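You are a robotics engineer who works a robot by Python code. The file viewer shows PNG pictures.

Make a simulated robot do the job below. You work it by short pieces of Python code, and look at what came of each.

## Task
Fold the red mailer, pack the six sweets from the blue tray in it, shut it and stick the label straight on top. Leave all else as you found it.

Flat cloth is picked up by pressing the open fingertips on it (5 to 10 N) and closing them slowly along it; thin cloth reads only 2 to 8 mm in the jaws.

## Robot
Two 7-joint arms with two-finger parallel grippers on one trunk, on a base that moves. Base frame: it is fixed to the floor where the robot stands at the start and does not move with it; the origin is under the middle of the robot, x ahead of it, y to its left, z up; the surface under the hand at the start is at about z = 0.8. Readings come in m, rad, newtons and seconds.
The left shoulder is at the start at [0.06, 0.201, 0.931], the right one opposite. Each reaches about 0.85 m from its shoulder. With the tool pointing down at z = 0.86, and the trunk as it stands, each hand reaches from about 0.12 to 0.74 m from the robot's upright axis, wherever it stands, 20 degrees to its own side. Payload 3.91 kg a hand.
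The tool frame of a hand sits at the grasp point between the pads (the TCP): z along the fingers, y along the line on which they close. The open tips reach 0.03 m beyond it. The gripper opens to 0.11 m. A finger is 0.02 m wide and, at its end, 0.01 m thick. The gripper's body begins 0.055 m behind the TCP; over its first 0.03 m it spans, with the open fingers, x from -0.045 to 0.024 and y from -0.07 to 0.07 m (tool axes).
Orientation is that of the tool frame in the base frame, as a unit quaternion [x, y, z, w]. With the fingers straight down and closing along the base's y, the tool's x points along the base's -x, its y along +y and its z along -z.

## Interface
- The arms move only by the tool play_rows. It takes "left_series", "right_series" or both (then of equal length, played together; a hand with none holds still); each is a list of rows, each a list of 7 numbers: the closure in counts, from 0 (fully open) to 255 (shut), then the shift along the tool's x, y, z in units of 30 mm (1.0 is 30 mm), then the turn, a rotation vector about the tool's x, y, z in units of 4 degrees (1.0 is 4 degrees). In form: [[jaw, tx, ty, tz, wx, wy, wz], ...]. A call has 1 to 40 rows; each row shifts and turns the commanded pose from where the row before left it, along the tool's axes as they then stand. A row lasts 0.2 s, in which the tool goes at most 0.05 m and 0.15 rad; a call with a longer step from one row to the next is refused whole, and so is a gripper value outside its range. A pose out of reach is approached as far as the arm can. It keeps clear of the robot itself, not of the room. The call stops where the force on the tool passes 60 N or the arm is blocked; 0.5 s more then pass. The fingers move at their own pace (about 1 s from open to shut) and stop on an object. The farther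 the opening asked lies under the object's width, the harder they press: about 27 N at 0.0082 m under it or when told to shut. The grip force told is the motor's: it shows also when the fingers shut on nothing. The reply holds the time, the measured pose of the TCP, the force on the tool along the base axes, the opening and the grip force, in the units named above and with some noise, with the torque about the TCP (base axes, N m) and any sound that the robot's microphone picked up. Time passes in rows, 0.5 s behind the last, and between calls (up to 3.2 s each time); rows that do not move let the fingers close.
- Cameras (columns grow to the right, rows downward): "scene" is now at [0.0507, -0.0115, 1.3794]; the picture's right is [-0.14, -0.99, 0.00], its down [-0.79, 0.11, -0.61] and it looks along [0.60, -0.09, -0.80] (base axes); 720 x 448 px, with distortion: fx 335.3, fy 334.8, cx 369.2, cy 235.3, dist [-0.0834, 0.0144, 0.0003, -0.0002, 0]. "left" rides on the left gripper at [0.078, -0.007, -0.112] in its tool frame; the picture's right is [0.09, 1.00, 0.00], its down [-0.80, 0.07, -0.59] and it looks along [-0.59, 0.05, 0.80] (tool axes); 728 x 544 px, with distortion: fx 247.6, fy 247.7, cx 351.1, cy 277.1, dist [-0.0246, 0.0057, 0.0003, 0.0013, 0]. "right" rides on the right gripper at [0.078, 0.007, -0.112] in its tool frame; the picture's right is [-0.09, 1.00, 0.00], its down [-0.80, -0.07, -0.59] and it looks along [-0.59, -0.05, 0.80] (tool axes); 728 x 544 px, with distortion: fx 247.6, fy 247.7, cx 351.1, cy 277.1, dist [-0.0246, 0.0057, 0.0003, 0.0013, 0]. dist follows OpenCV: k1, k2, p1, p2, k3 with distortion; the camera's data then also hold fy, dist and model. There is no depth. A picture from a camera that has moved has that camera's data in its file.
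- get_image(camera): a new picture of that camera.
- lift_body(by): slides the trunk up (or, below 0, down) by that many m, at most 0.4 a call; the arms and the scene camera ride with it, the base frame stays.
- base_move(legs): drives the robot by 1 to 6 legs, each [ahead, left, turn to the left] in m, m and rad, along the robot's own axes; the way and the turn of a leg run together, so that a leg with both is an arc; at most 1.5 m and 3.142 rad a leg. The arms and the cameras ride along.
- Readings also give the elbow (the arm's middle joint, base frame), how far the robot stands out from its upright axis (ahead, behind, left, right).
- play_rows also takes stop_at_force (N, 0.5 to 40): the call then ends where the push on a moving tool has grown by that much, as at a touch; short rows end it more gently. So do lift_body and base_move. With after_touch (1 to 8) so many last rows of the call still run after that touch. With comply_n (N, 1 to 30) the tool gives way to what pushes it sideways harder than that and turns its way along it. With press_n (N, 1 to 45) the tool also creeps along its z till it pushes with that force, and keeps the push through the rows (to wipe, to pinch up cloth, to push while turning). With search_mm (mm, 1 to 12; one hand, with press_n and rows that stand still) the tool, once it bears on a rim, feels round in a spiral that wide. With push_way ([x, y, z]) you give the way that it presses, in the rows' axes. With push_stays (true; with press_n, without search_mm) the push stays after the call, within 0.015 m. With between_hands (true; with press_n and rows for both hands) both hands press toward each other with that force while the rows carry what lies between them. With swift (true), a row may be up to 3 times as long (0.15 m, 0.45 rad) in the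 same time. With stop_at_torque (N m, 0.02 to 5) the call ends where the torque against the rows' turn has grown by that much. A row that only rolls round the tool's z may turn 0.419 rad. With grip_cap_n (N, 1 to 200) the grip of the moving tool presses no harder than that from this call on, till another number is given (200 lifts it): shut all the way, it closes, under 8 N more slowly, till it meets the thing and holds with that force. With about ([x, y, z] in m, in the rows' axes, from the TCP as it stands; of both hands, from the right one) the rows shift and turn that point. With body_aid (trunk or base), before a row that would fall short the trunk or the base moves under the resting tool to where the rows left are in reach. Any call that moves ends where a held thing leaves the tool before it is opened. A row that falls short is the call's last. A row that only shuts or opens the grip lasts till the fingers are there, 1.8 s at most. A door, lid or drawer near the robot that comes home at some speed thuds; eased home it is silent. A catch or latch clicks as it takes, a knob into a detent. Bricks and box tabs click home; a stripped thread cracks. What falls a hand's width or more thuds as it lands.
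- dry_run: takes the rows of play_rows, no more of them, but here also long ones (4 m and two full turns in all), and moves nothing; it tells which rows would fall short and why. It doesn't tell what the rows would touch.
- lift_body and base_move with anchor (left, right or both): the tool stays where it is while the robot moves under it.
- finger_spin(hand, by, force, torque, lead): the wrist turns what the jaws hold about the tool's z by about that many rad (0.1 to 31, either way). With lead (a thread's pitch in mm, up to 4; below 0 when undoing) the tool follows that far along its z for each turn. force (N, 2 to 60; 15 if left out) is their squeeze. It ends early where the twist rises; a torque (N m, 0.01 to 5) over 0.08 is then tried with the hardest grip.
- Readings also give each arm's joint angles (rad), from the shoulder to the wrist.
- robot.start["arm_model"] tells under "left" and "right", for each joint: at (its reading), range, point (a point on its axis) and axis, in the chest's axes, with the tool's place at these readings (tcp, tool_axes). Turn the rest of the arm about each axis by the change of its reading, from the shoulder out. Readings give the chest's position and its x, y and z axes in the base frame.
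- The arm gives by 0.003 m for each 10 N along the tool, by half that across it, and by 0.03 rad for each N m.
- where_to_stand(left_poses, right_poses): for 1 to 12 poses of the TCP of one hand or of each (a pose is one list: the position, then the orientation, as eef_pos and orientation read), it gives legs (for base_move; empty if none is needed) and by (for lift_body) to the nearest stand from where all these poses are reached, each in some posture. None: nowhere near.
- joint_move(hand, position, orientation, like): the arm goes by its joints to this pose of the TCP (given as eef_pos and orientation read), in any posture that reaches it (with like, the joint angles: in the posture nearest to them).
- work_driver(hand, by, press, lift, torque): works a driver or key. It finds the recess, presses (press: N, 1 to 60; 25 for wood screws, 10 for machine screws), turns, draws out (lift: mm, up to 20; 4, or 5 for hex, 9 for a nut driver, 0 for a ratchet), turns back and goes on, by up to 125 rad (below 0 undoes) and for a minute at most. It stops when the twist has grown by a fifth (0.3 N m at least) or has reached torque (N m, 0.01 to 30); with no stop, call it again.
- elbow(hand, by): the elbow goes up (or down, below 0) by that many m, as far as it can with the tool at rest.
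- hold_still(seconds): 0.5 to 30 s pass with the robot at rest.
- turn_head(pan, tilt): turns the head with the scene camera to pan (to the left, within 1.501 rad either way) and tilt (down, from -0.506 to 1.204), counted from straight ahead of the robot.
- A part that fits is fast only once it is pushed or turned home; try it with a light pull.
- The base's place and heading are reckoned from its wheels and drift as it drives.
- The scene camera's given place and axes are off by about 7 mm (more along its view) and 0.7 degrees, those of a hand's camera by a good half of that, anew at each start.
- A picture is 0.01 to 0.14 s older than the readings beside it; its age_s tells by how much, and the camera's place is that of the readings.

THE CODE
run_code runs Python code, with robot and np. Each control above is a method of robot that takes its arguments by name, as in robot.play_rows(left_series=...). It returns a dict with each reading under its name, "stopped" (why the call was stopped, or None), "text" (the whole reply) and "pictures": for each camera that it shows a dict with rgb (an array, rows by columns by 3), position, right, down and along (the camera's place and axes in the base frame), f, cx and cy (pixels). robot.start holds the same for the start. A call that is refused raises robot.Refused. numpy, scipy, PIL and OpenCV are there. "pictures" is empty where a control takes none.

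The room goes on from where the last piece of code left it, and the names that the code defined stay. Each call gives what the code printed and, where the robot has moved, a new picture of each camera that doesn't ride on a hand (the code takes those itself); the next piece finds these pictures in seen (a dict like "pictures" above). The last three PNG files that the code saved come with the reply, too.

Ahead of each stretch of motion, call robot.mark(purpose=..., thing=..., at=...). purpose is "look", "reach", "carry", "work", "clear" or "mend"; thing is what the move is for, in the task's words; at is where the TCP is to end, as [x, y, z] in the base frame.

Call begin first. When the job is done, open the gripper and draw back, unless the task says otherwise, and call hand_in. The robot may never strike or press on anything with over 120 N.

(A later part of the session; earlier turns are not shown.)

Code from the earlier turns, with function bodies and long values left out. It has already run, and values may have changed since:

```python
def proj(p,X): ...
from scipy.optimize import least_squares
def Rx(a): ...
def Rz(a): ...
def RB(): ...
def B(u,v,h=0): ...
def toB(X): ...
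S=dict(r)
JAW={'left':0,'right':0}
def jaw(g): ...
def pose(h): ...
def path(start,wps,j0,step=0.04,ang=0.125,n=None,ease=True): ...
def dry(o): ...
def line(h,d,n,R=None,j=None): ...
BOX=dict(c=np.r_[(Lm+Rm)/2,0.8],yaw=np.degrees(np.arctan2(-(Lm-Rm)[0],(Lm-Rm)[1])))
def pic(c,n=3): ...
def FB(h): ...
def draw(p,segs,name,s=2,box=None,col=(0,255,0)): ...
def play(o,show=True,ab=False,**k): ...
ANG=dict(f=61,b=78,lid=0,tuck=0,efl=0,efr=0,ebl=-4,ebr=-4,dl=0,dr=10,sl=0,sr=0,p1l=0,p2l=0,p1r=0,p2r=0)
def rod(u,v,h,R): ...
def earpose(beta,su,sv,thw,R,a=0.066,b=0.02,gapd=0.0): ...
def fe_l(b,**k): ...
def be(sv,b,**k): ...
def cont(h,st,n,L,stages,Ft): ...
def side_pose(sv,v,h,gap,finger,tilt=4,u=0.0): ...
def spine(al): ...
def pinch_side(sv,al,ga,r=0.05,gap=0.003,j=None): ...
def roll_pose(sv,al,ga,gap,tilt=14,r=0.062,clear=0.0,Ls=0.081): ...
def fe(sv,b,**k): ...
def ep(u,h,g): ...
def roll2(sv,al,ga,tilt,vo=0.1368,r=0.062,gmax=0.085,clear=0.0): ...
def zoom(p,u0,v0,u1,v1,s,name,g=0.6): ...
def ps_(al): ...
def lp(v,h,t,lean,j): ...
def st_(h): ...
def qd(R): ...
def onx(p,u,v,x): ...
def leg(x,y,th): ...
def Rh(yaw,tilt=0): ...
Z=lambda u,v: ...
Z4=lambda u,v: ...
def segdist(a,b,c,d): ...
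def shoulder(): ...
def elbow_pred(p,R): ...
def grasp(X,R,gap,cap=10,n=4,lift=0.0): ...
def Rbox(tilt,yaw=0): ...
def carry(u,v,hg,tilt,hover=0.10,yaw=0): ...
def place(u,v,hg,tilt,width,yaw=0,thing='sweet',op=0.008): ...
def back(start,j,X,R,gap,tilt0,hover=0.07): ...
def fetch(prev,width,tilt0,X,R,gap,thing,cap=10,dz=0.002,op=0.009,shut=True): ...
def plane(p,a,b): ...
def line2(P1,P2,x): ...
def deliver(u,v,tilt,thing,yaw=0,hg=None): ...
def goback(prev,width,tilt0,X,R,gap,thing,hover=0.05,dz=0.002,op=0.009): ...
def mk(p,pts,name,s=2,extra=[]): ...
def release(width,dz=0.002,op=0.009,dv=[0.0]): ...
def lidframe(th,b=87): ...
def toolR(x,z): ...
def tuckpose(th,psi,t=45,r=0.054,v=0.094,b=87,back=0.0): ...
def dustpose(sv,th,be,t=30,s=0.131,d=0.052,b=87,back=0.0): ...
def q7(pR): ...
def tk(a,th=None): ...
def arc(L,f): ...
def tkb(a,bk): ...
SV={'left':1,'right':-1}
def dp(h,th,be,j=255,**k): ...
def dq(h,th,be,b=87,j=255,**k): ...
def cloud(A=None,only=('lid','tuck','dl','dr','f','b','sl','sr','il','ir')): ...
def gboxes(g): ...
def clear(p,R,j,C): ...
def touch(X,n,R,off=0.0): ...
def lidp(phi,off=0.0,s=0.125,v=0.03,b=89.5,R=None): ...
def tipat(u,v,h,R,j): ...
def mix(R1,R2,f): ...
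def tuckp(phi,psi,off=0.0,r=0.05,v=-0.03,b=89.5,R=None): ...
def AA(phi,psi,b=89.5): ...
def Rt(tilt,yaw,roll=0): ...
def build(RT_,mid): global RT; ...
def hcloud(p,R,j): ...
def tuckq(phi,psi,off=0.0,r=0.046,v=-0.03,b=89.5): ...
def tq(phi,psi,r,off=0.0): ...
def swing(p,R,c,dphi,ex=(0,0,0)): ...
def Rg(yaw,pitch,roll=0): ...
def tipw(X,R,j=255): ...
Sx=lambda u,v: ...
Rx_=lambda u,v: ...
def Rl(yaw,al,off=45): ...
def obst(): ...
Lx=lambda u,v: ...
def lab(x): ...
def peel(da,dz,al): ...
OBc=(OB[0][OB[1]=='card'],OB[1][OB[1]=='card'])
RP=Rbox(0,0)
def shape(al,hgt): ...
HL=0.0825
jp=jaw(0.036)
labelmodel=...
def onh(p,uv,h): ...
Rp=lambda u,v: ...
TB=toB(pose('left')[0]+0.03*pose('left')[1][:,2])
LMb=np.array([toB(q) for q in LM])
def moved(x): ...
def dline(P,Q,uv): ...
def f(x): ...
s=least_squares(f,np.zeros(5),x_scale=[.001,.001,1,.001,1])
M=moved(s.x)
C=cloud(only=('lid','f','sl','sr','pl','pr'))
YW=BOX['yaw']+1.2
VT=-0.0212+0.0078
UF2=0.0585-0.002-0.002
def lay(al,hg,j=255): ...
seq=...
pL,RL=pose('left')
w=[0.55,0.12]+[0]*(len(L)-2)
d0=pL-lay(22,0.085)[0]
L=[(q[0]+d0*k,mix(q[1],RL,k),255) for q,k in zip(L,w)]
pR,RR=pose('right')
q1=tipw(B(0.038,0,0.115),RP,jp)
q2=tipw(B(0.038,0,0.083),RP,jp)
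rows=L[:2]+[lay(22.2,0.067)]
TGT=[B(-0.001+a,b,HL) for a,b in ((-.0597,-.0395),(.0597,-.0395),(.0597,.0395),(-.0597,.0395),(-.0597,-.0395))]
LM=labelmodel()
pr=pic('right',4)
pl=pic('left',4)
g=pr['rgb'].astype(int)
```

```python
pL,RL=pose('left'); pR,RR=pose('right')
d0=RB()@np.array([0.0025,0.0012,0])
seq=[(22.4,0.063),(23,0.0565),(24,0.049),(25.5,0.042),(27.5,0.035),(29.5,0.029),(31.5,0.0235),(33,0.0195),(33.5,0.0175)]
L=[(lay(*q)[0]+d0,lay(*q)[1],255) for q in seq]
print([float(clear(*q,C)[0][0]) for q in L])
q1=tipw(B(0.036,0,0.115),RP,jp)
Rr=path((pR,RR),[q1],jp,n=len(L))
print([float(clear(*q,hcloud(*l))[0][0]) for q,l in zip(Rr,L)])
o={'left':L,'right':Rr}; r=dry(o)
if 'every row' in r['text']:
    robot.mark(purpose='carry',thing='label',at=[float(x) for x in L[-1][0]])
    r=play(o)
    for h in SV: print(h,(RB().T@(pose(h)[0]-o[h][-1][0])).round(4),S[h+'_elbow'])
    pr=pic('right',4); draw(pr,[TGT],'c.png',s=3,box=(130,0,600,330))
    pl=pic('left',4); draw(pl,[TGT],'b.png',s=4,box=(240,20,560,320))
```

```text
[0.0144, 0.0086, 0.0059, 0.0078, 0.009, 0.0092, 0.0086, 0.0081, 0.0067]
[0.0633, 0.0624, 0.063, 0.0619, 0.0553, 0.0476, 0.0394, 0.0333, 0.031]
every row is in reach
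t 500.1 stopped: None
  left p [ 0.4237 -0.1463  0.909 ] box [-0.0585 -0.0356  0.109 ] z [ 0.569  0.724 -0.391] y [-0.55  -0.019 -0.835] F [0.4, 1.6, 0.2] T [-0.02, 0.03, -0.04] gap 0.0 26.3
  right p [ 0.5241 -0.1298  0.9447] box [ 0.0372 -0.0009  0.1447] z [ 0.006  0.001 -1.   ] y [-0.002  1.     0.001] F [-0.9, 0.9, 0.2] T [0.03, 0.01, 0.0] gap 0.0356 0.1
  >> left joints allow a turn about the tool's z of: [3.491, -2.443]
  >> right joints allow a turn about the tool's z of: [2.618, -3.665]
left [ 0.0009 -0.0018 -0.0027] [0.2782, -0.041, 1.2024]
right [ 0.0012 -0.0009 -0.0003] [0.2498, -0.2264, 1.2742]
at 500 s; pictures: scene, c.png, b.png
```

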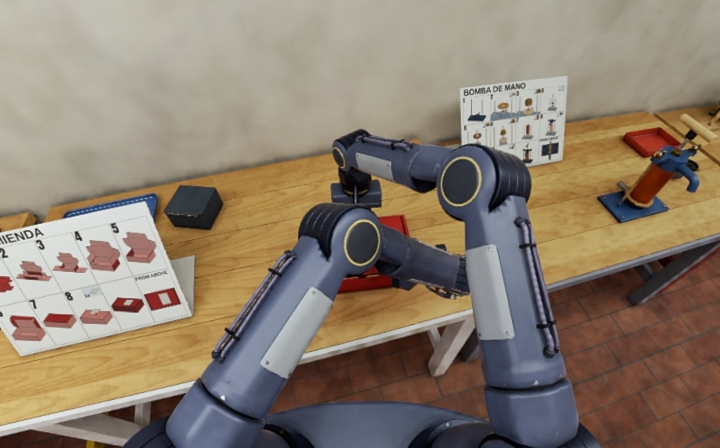

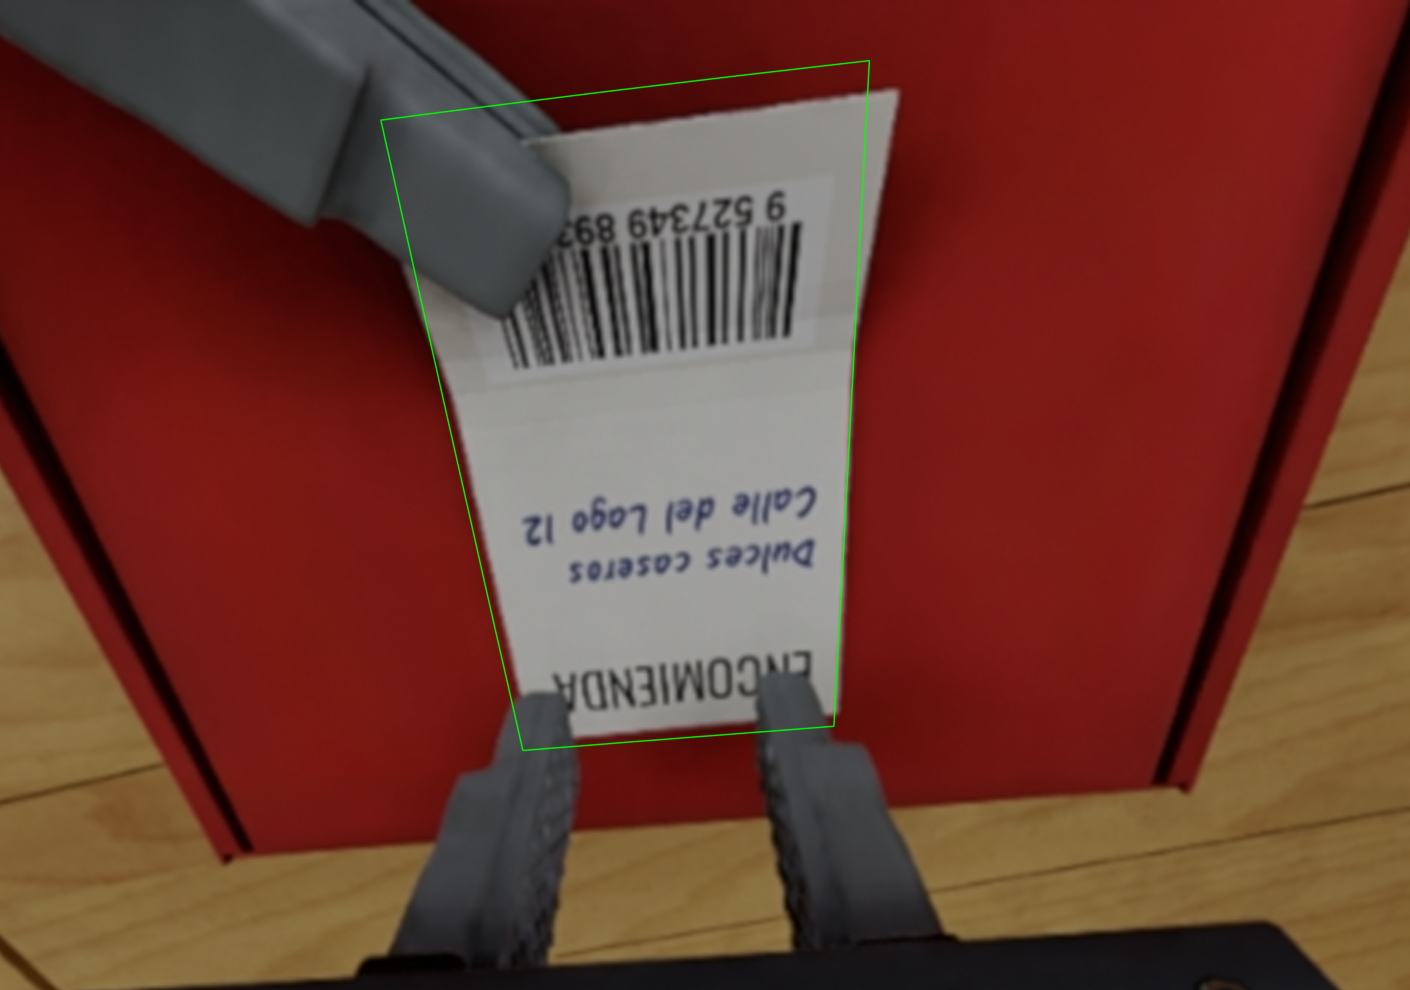

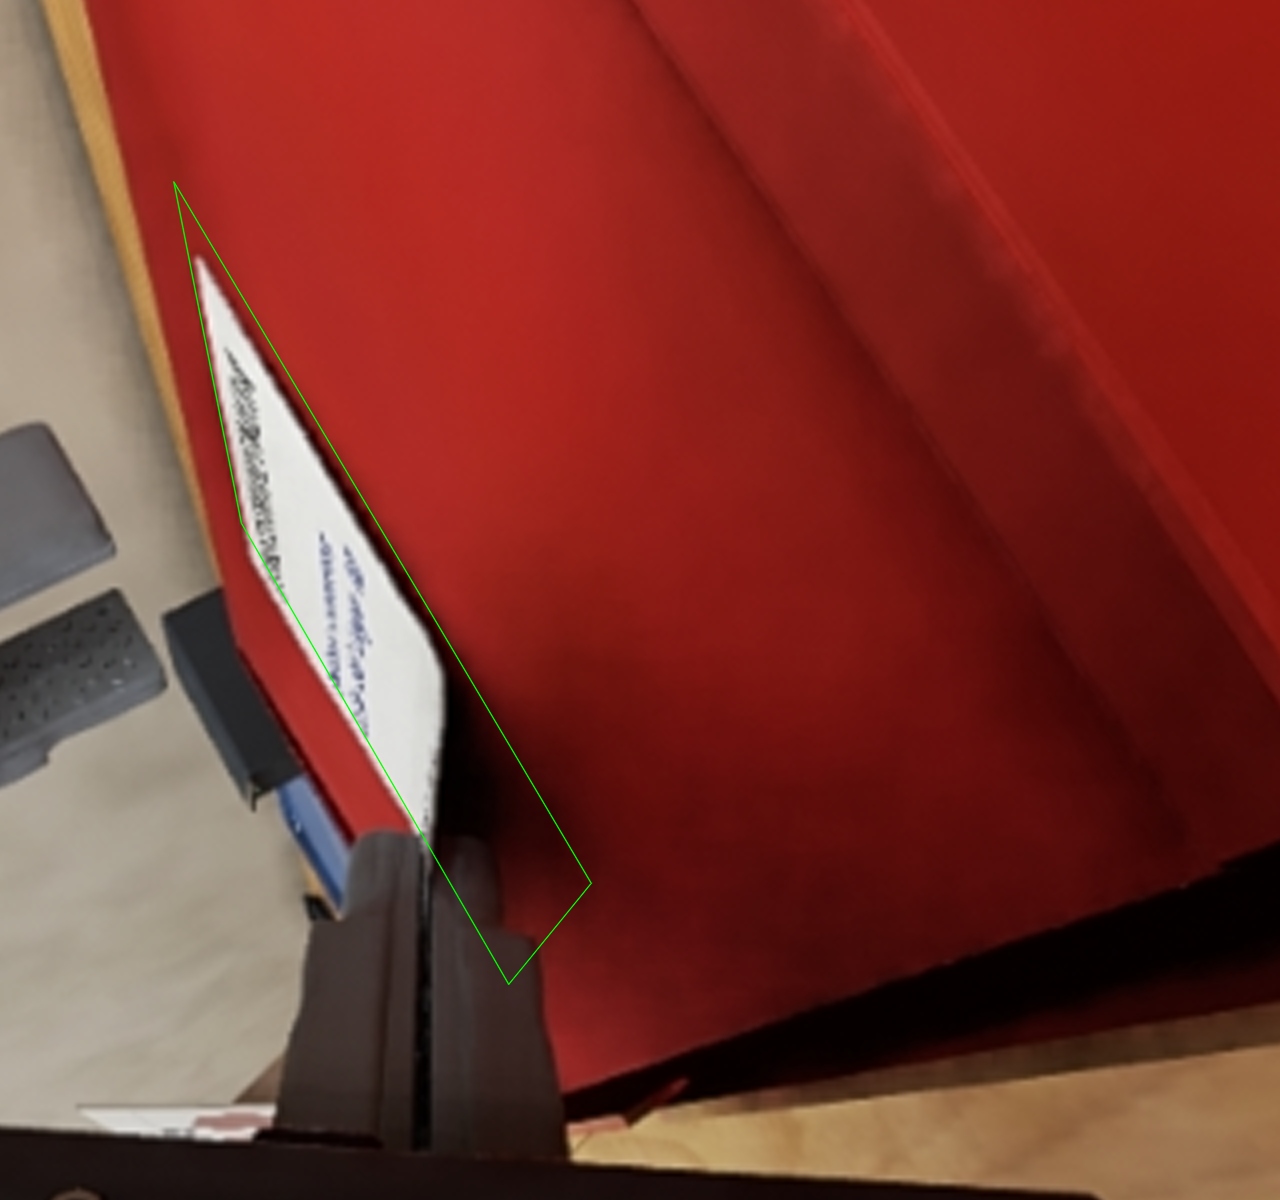

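```python
pR,RR=pose('right')
o={'right':line('right',RB()@np.array([0,0.001,-0.038]),8)}
robot.mark(purpose='work',thing='label',at=[float(x) for x in B(0.037,0,0.112)])
r=play(o,stop_at_force=7)
print(toB(pose('right')[0]+0.03*pose('right')[1][:,2]),FB('right'))
pr=pic('right',3); draw(pr,[TGT],'c.png',s=3,box=(130,0,600,330))
pl=pic('left',3); draw(pl,[],'b.png',s=4,box=(200,20,520,320))
```

```text
t 502.3 stopped: stopped in row 8 (right hand): the force on the tool changed by as much as was asked; the commanded pose now lies on the row's line, as far along as the tool got
  left p [ 0.422  -0.1469  0.9101] box [-0.0601 -0.0365  0.1101] z [ 0.567  0.725 -0.392] y [-0.552 -0.019 -0.834] F [-0.7, 0.3, 0.6] T [0.01, 0.02, 0.03] gap 0.0 26.0
  right p [ 0.5227 -0.1294  0.913 ] box [ 0.0357 -0.0008  0.113 ] z [ 0.004  0.    -1.   ] y [-0.002  1.     0.   ] F [-0.1, -0.1, 1.2] T [-0.04, 0.0, -0.02] gap 0.0356 0.0
  >> right joints allow a turn about the tool's z of: [2.618, -3.665]
  >> stopped in row 8 (right hand): the force on the tool changed by as much as was asked; the commanded pose now lies on the row's line, as far along as the tool got
[ 0.03582718 -0.00078439  0.08300024] [-0.07994374 -0.11665761  1.2       ]
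at 502 s; pictures: scene, c.png, b.png
```

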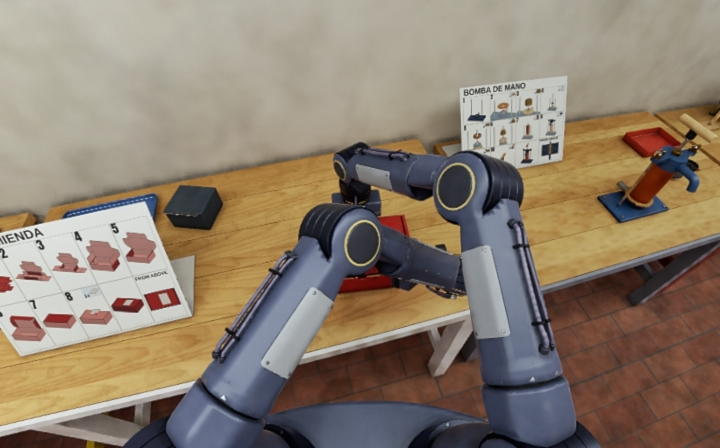

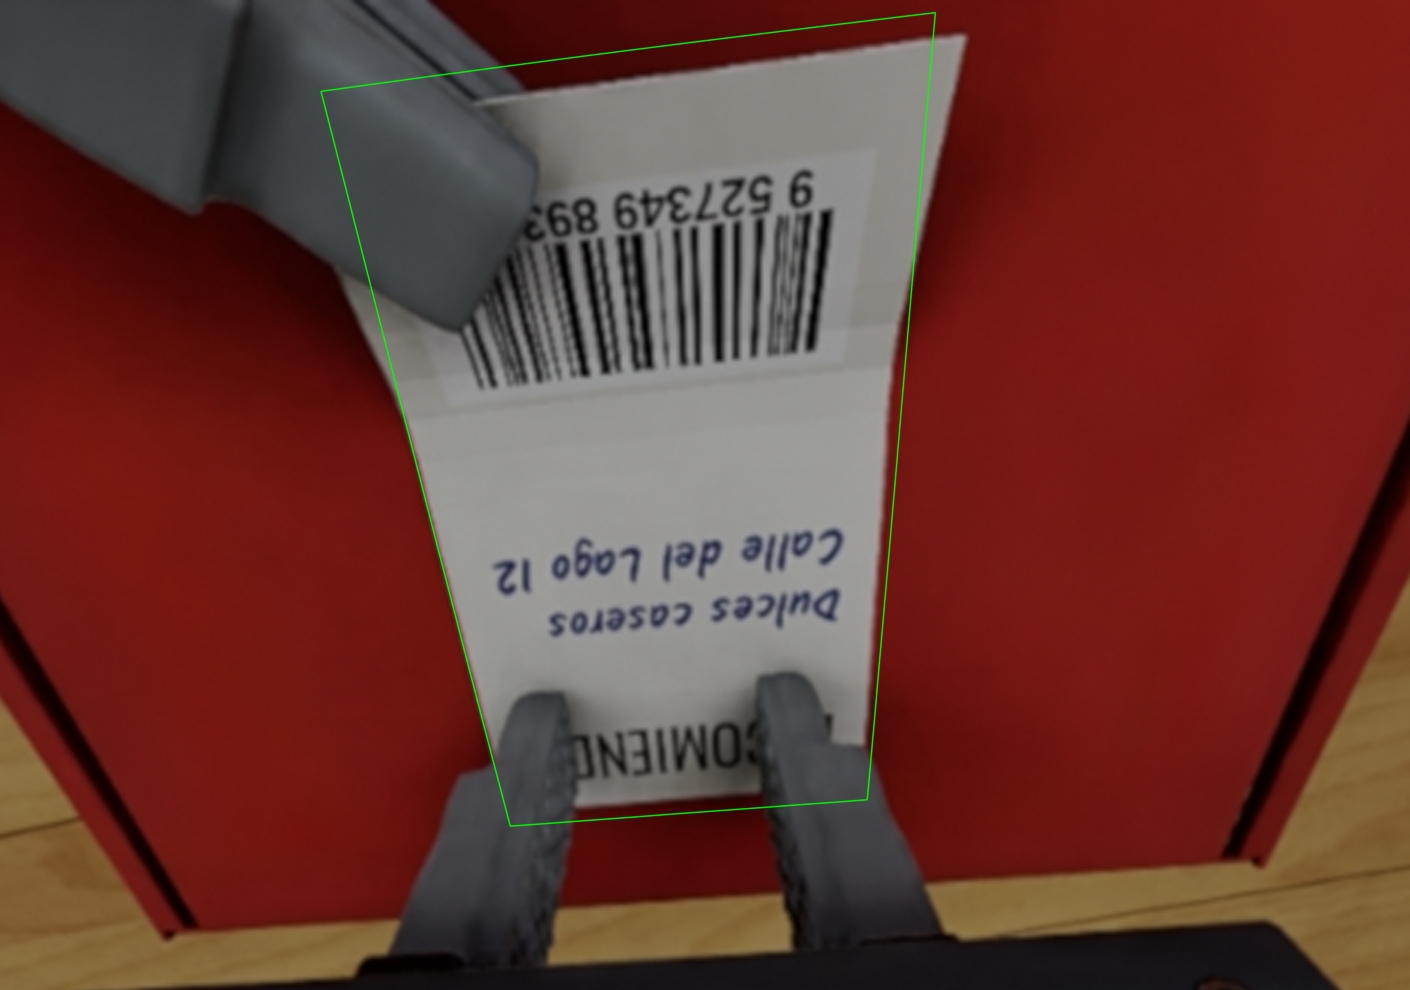

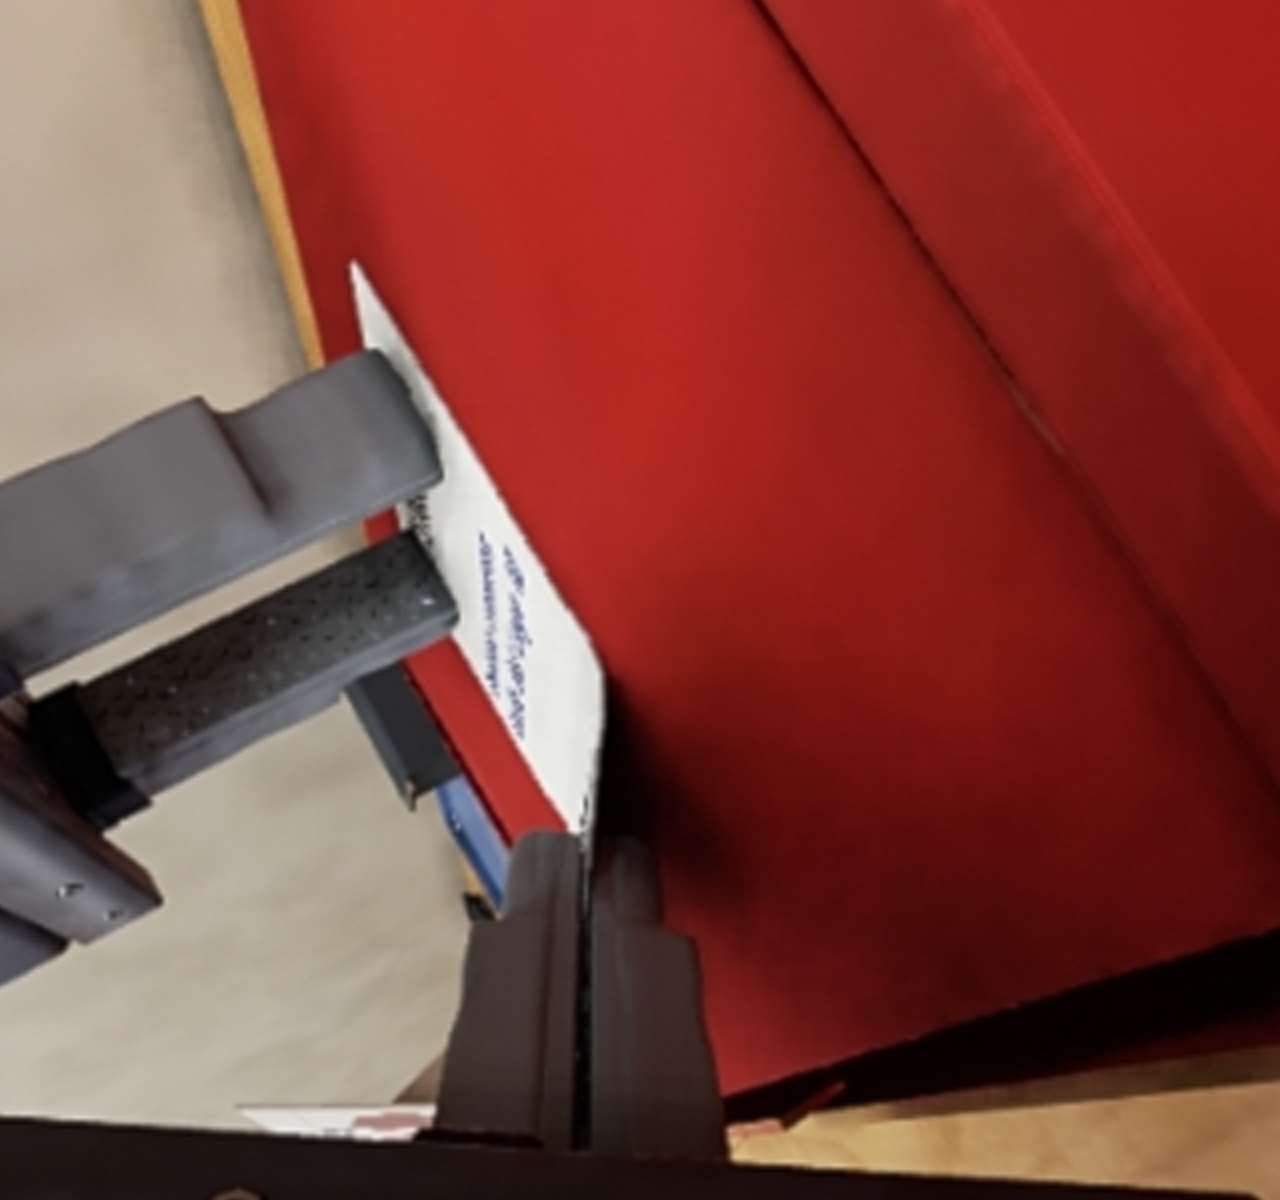

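```python
pL,RL=pose('left'); pR,RR=pose('right'); j7=jaw(0.0065)
RE=Rbox(40,0)@Rz(-25)
p1=pL-RL[:,1]*0.001
L=[(pL,RL,j7),(p1-RL[:,2]*0.005,RL,j7),(p1-RL[:,2]*0.017,RL,j7),(p1-RL[:,2]*0.034,RL,j7)]
L+=path(L[-1][:2],[tipw(B(-0.098,-0.045,0.145),RL,j7),tipw(B(-0.135,0.03,0.20),mix(RL,RE,0.3),jaw(0.03)),tipw(B(-0.16,0.15,0.245),mix(RL,RE,0.75),jaw(0.06)),tipw(B(-0.17,0.23,0.26),RE,jaw(0.08))],j7,step=0.035)
Rr=[(pR,RR,jp)]+[(pR+[0,0,-0.0012],RR,jp)]*(len(L)-1)
print(len(L)); print([float(clear(*q,C)[0][0]) for q in L]); print([float(clear(*l,hcloud(*q))[0][0]) for q,l in zip(Rr,L)]); print([float(clear(*q,OBc)[0][0]) for q in L[-5:]])
o={'left':L,'right':Rr}; r=dry(o)
print(elbow_pred(*L[-1][:2]))
```

```text
20
[0.0025, 0.0054, 0.0101, 0.0169, 0.0254, 0.0397, 0.058, 0.0756, 0.0925, 0.1068, 0.1183, 0.1291, 0.1393, 0.149, 0.1591, 0.1717, 0.1843, 0.1926, 0.1993, 0.2027]
[0.019, 0.0232, 0.0341, 0.0496, 0.0542, 0.0525, 0.0457, 0.04, 0.0441, 0.0498, 0.0529, 0.0588, 0.0691, 0.0823, 0.098, 0.1159, 0.135, 0.1553, 0.1715, 0.1793]
[0.301, 0.2817, 0.2616, 0.2468, 0.2401]
every row is in reach
(np.float64(0.19242776466748465), array([0.00393837, 0.22157148, 1.46279634]), np.float64(0.45248428886395414))
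at 502 s; pictures: scene
```

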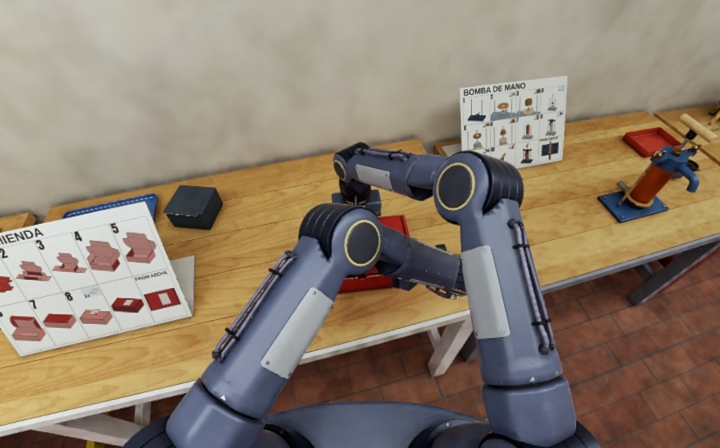

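```python
L=[(pL,RL,j7),(p1-RL[:,2]*0.005,RL,j7),(p1-RL[:,2]*0.017,RL,j7),(p1-RL[:,2]*0.034,RL,j7),(p1-RL[:,2]*0.048,RL,j7)]
o={'left':L,'right':Rr[:len(L)]}
robot.mark(purpose='clear',thing='label',at=[float(x) for x in L[-1][0]])
r=play(o)
print(toB(pose('right')[0]+0.03*pose('right')[1][:,2]),FB('right'))
pr=pic('right',3); draw(pr,[TGT],'c.png',s=3,box=(130,0,600,330))
pl=pic('left',3); draw(pl,[],'b.png',s=4,box=(240,0,560,320))
```

```text
t 504.4 stopped: None
  left p [ 0.3895 -0.1744  0.9303] box [-0.087  -0.0695  0.1303] z [ 0.569  0.723 -0.39 ] y [-0.55  -0.018 -0.835] F [0.3, -0.3, 0.3] T [0.01, -0.01, 0.01] gap 0.0065 0.1
  right p [ 0.5242 -0.1277  0.9148] box [0.0369 0.0012 0.1148] z [ 0.006  0.001 -1.   ] y [-0.002  1.     0.001] F [-0.6, -0.1, 2.6] T [-0.02, 0.02, 0.02] gap 0.0356 0.1
  >> left joints allow a turn about the tool's z of: [3.491, -2.443]
  >> right joints allow a turn about the tool's z of: [1.92, -3.665]
[0.03704935 0.00116768 0.08480054] [-0.57144712 -0.2084423   2.6       ]
at 504 s; pictures: scene, c.png, b.png
```

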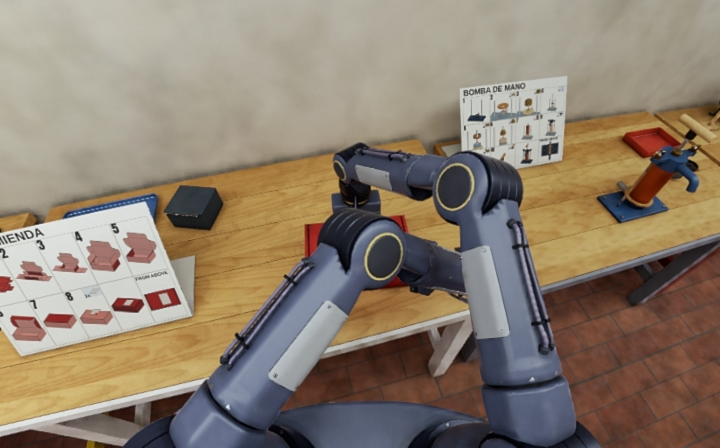

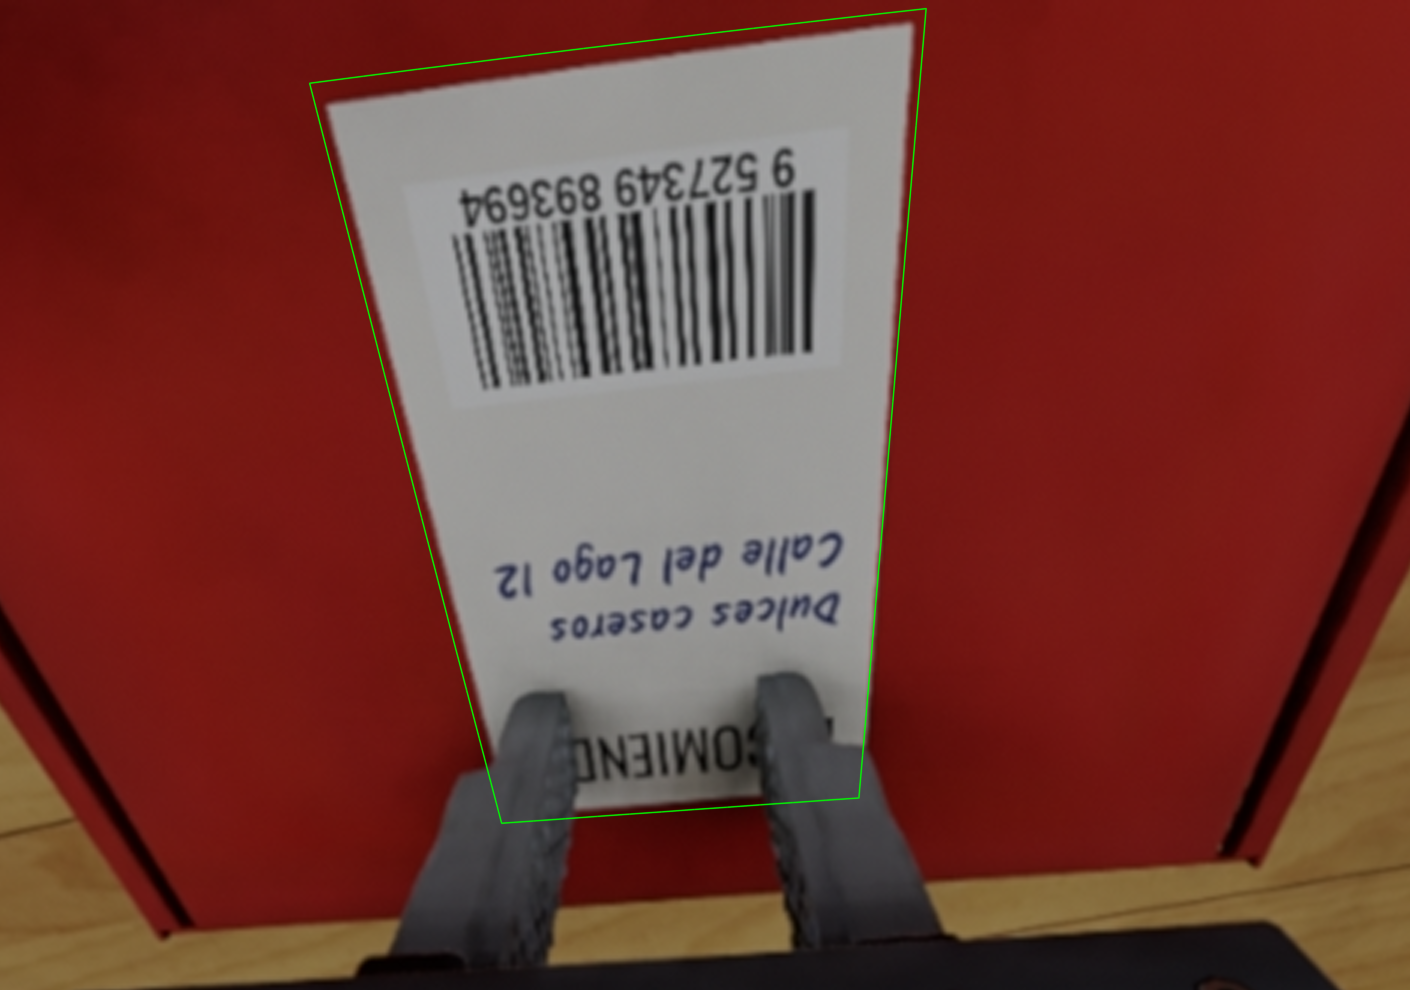

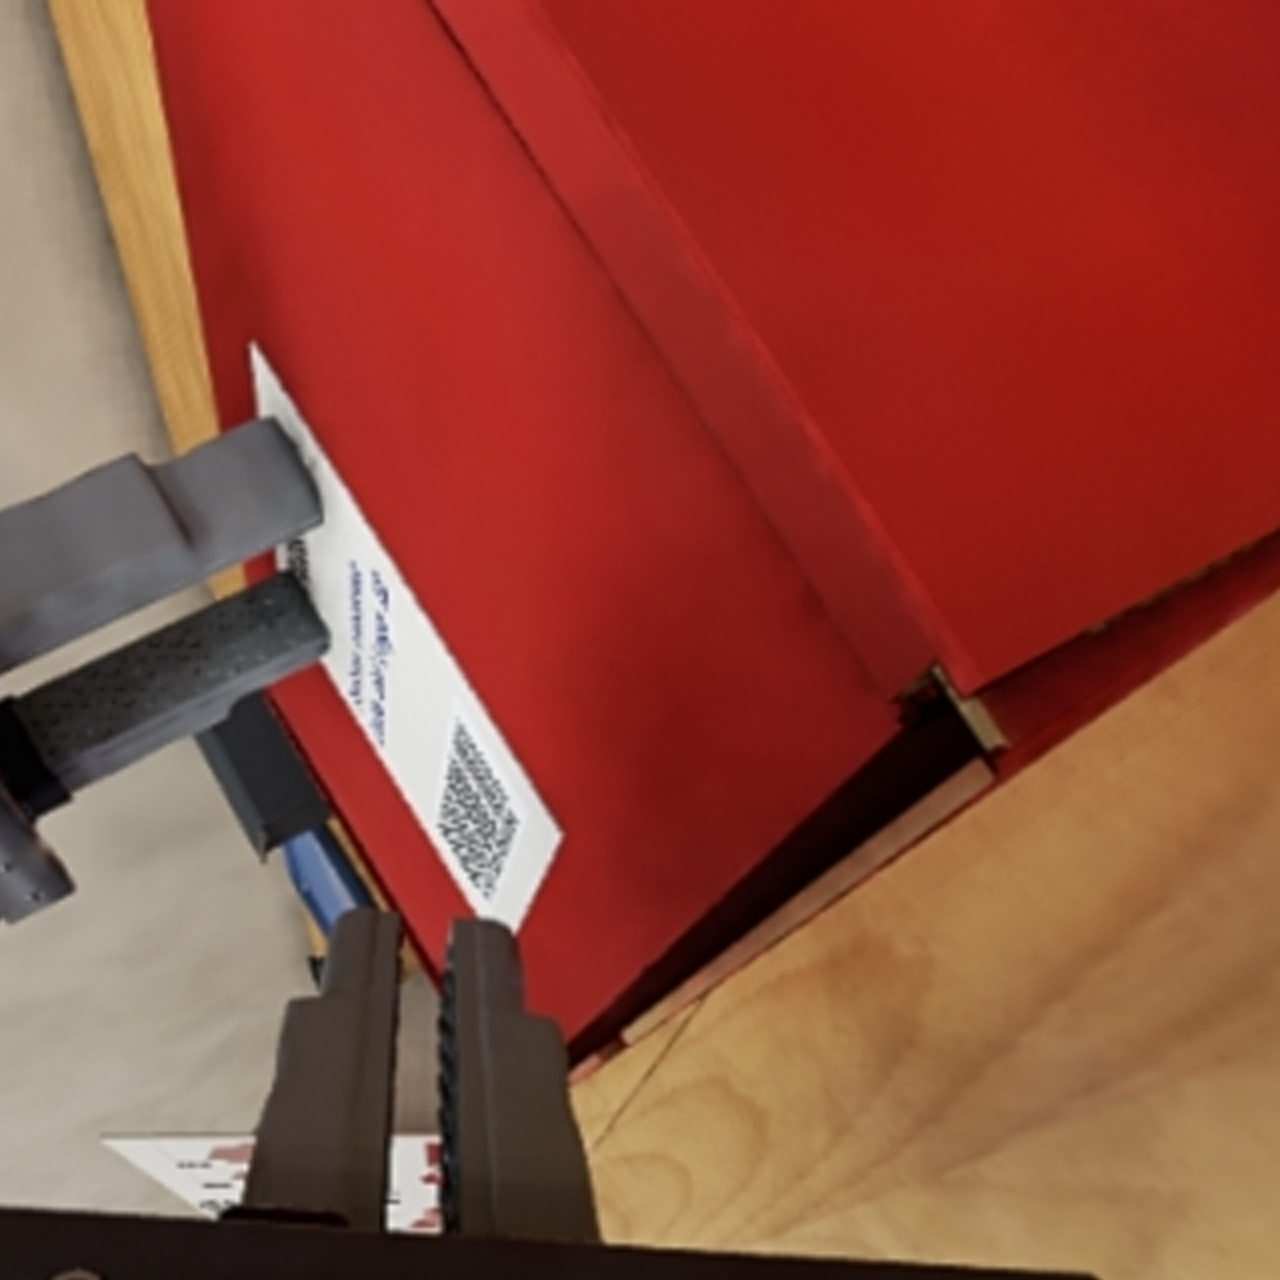

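```python
pL,RL=pose('left'); pR,RR=pose('right')
RE=Rbox(30,0)@Rz(-25)
L=path((pL,RL),[tipw(B(-0.10,-0.035,0.155),mix(RL,RE,0.05),jaw(0.012)),tipw(B(-0.125,0.04,0.205),mix(RL,RE,0.33),jaw(0.03)),tipw(B(-0.125,0.16,0.24),mix(RL,RE,0.75),jaw(0.06)),tipw(B(-0.115,0.245,0.25),RE,jaw(0.08))],JAW['left'],step=0.036)
n=len(L); Ub=RB()@np.array([-1.,0,0]); Zb=np.array([0,0,1.])
st=[(0,-0.001),(0,-0.002)]+[(0,-0.002)]*(n-9)+[(0,0.001),(0,0.006),(0.008,0.010),(0.022,0.011),(0.034,0.009),(0.0385,0.005),(0.0385,0.002)]
Rr=[(pR+Ub*a+Zb*z,RR,jp) for a,z in st]
print(n,len(Rr)); print([float(clear(*l,hcloud(*q))[0][0]) for q,l in zip(Rr,L)]); print([float(clear(*q,OBc)[0][0]) for q in L[-3:]])
o={'left':L,'right':Rr}; r=dry(o)
if 'every row' in r['text']:
    robot.mark(purpose='work',thing='label',at=[float(x) for x in Rr[-1][0]])
    r=play(o); print(S['left_elbow'])
    print(toB(pose('right')[0]+0.03*pose('right')[1][:,2]),FB('right'))
    pr=pic('right',3); draw(pr,[TGT],'c.png',s=3,box=(130,0,600,330))
```

```text
16 16
[0.0543, 0.0465, 0.0363, 0.0331, 0.0368, 0.0408, 0.0436, 0.0501, 0.0603, 0.0733, 0.087, 0.0992, 0.1133, 0.1285, 0.1391, 0.1458]
[0.2228, 0.2033, 0.1942]
every row is in reach
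t 509.3 stopped: None
  left p [0.4057 0.1418 1.0762] box [-0.1291  0.2443  0.2762] z [ 0.5    0.003 -0.866] y [-0.368  0.906 -0.21 ] F [-0.4, -0.1, -0.4] T [0.0, -0.03, 0.02] gap 0.0803 0.1
  right p [ 0.4873 -0.1212  0.9139] box [-0.0006  0.0008  0.1139] z [ 0.004 -0.002 -1.   ] y [-0.002  1.    -0.002] F [0.2, 0.6, 0.1] T [0.0, 0.01, 0.0] gap 0.0356 0.0
  >> left joints allow a turn about the tool's z of: [1.222, -4.712]
  >> right joints allow a turn about the tool's z of: [3.142, -3.84]
[0.1133, 0.3165, 1.4473]
[-0.00047093  0.00071818  0.0839003 ] [0.08645972 0.62651793 0.1       ]
at 509 s; pictures: scene, c.png
```

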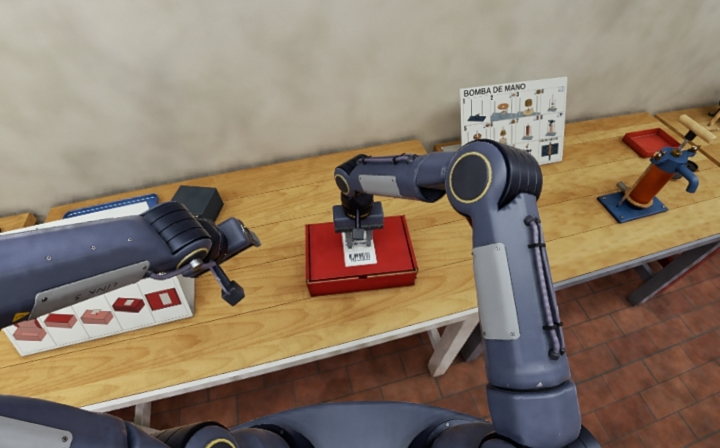

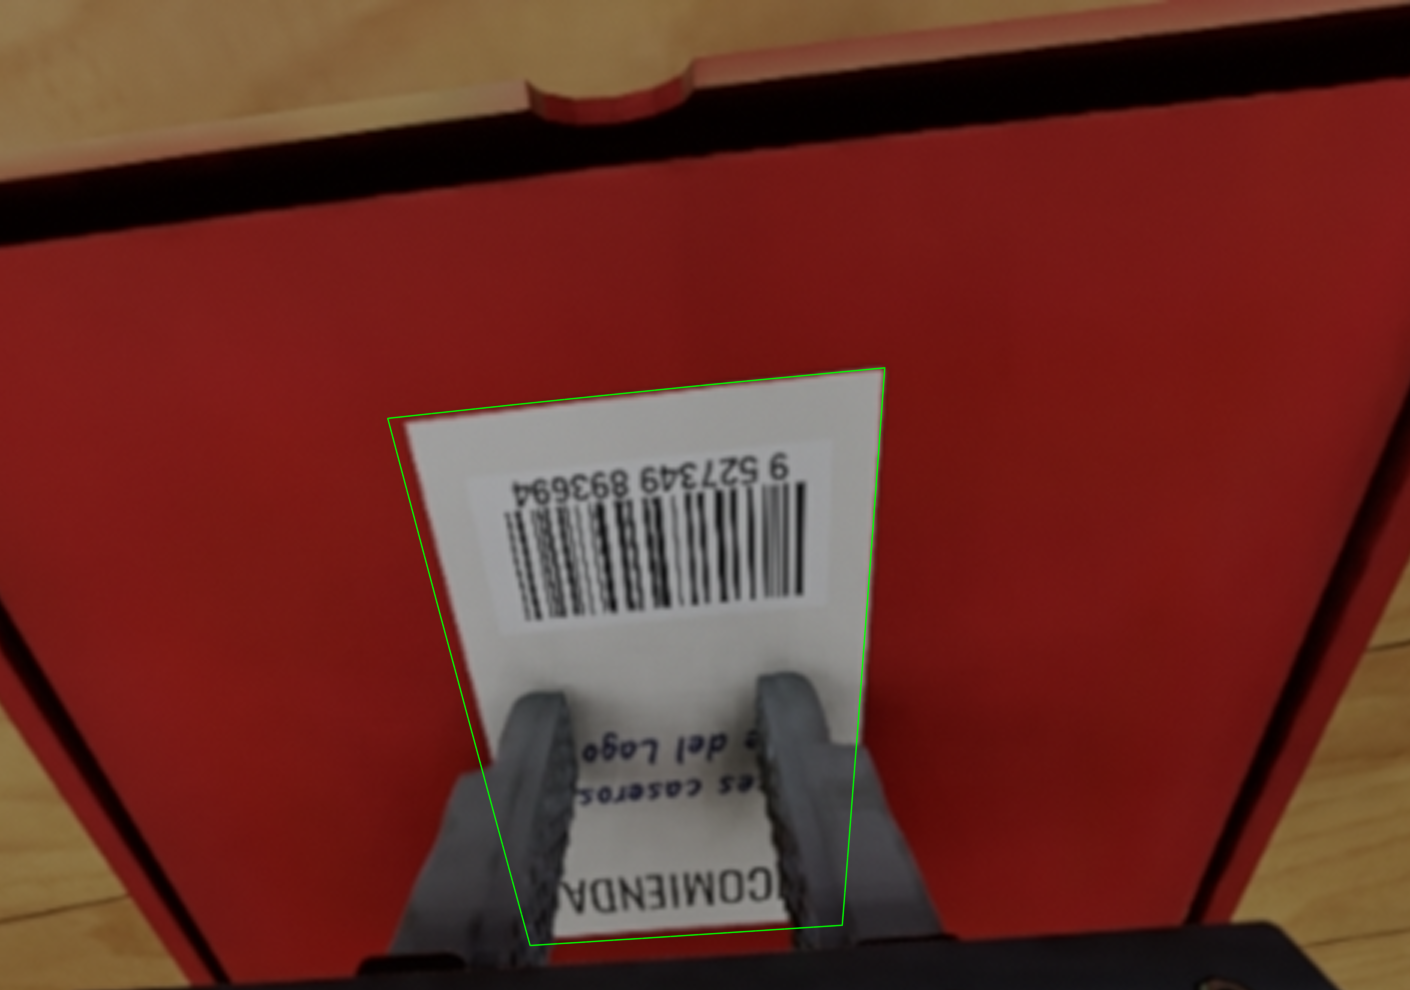

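```python
pR,RR=pose('right')
robot.mark(purpose='work',thing='label',at=[float(x) for x in pR+[0,0,-0.003]])
r=play({'right':[(pR+[0,0,-0.002],RR,jp),(pR+[0,0,-0.004],RR,jp)]+[(pR+[0,0,-0.004],RR,jp)]*3},press_n=8)
print(r['text'])
print(toB(pose('right')[0]+0.03*pose('right')[1][:,2]),FB('right'))
```

```text
t 510.5 stopped: None
  left p [0.4055 0.1416 1.0764] box [-0.1292  0.2441  0.2764] z [ 0.5    0.003 -0.866] y [-0.368  0.906 -0.21 ] F [0.3, 0.1, 0.1] T [0.02, -0.02, -0.02] gap 0.0803 0.1
  right p [ 0.4879 -0.1213  0.9123] box [0.     0.0008 0.1123] z [ 0.008  0.003 -1.   ] y [-0.004  1.     0.003] F [-2.6, -0.2, 8.4] T [-0.02, -0.02, -0.01] gap 0.0356 0.0
  >> right joints allow a turn about the tool's z of: [3.142, -3.84]
t: 510.5
left_eef_pos: [0.4055, 0.1416, 1.0764]
left_orientation: [-0.122, 0.958, -0.078, 0.247]
left_contact_force: [0.3, 0.1, 0.1]
left_mean force: [-0.11, 0.24, 0.28]
left_wrist_torque: [0.02, -0.02, -0.02]
left_finger_gap: 0.0803
left_grip_force: 0.1
left_joint angles: [0.129, 0.065, 0.225, 2.269, 2.133, -0.494, -1.778]
left_elbow: [0.1137, 0.312, 1.4479]
right_eef_pos: [0.4879, -0.1213, 0.9123]
right_orientation: [0.09, 0.996, 0.001, 0.004]
right_contact_force: [-2.6, -0.2, 8.4]
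right_mean force: [-2.77, -0.4, 11.58]
right_wrist_torque: [-0.02, -0.02, -0.01]
right_finger_gap: 0.0356
right_grip_force: 0.0
right_joint angles: [-0.269, 1.162, 0.166, 1.19, -0.586, 0.997, 0.62]
right_elbow: [0.2463, -0.2293, 1.2871]
right joints allow a turn about the tool's z of: [3.142, -3.84]
trunk travel left (down, up): [-0.574, 0.016]
robot x, y, heading: [-0.0588, 0.0329, -0.281]
stands out: [0.615, 0.287, 0.387, 0.288]
chest position: [-0.0515, 0.0312, 1.1313]
chest axes: [[0.9611, -0.2762, -0.0012], [0.2762, 0.9611, -0.0006], [0.0013, 0.0002, 1.0]]
head pan, tilt: [-0.03, 0.901]
[0.00024542 0.00086092 0.08230102] [-2.51910369 -0.67388174  8.4       ]
at 511 s; pictures: scene
```

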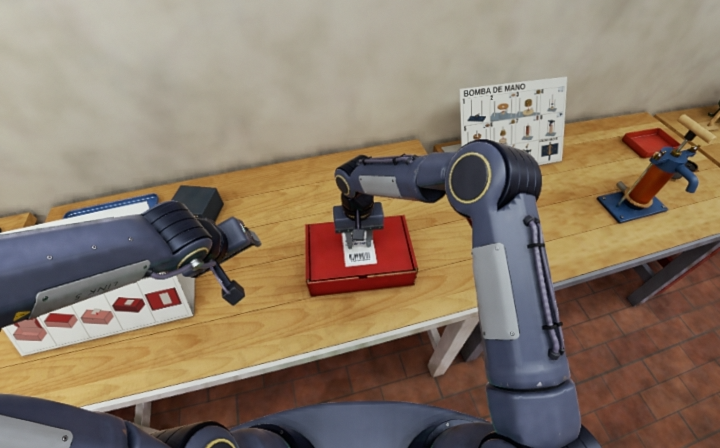

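```python
pR,RR=pose('right')
st=[(0,0.005),(0.004,0.011),(0.016,0.013),(0.031,0.012),(0.040,0.008),(0.041,0.003)]
o={'right':[(pR+Ub*a+Zb*z,RR,jp) for a,z in st]}
robot.mark(purpose='work',thing='label',at=[float(x) for x in pR+Ub*0.041])
r=play(o,show=False); print(toB(pose('right')[0]+0.03*pose('right')[1][:,2]),FB('right'))
pR,RR=pose('right')
r=play({'right':[(pR+[0,0,-0.0015],RR,jp)]+[(pR+[0,0,-0.0025],RR,jp)]*4},press_n=8)
print(toB(pose('right')[0]+0.03*pose('right')[1][:,2]),FB('right'),r.get('right_mean force'))
pr=pic('right',3); draw(pr,[TGT],'c.png',s=2)
```

```text
[-0.04264315  0.00189113  0.0826006 ] [-0.03138891 -0.92141996 -0.6       ]
t 513.3 stopped: None
  left p [0.4055 0.1416 1.0764] box [-0.1292  0.2441  0.2764] z [ 0.5    0.003 -0.866] y [-0.368  0.906 -0.21 ] F [-0.8, 0.2, 0.1] T [0.0, -0.01, 0.0] gap 0.0803 0.0
  right p [ 0.4462 -0.1131  0.9112] box [-0.0425  0.0012  0.1112] z [ 0.008  0.001 -1.   ] y [-0.004  1.     0.001] F [-2.7, 0.5, 9.0] T [0.02, -0.02, 0.02] gap 0.0356 0.0
  >> right joints allow a turn about the tool's z of: [3.316, -4.014]
[-0.04224557  0.001207    0.08120096] [-2.74590293e+00 -4.13394986e-03  9.00000000e+00] [-2.17, 0.25, 9.94]
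at 513 s; pictures: scene, c.png
```

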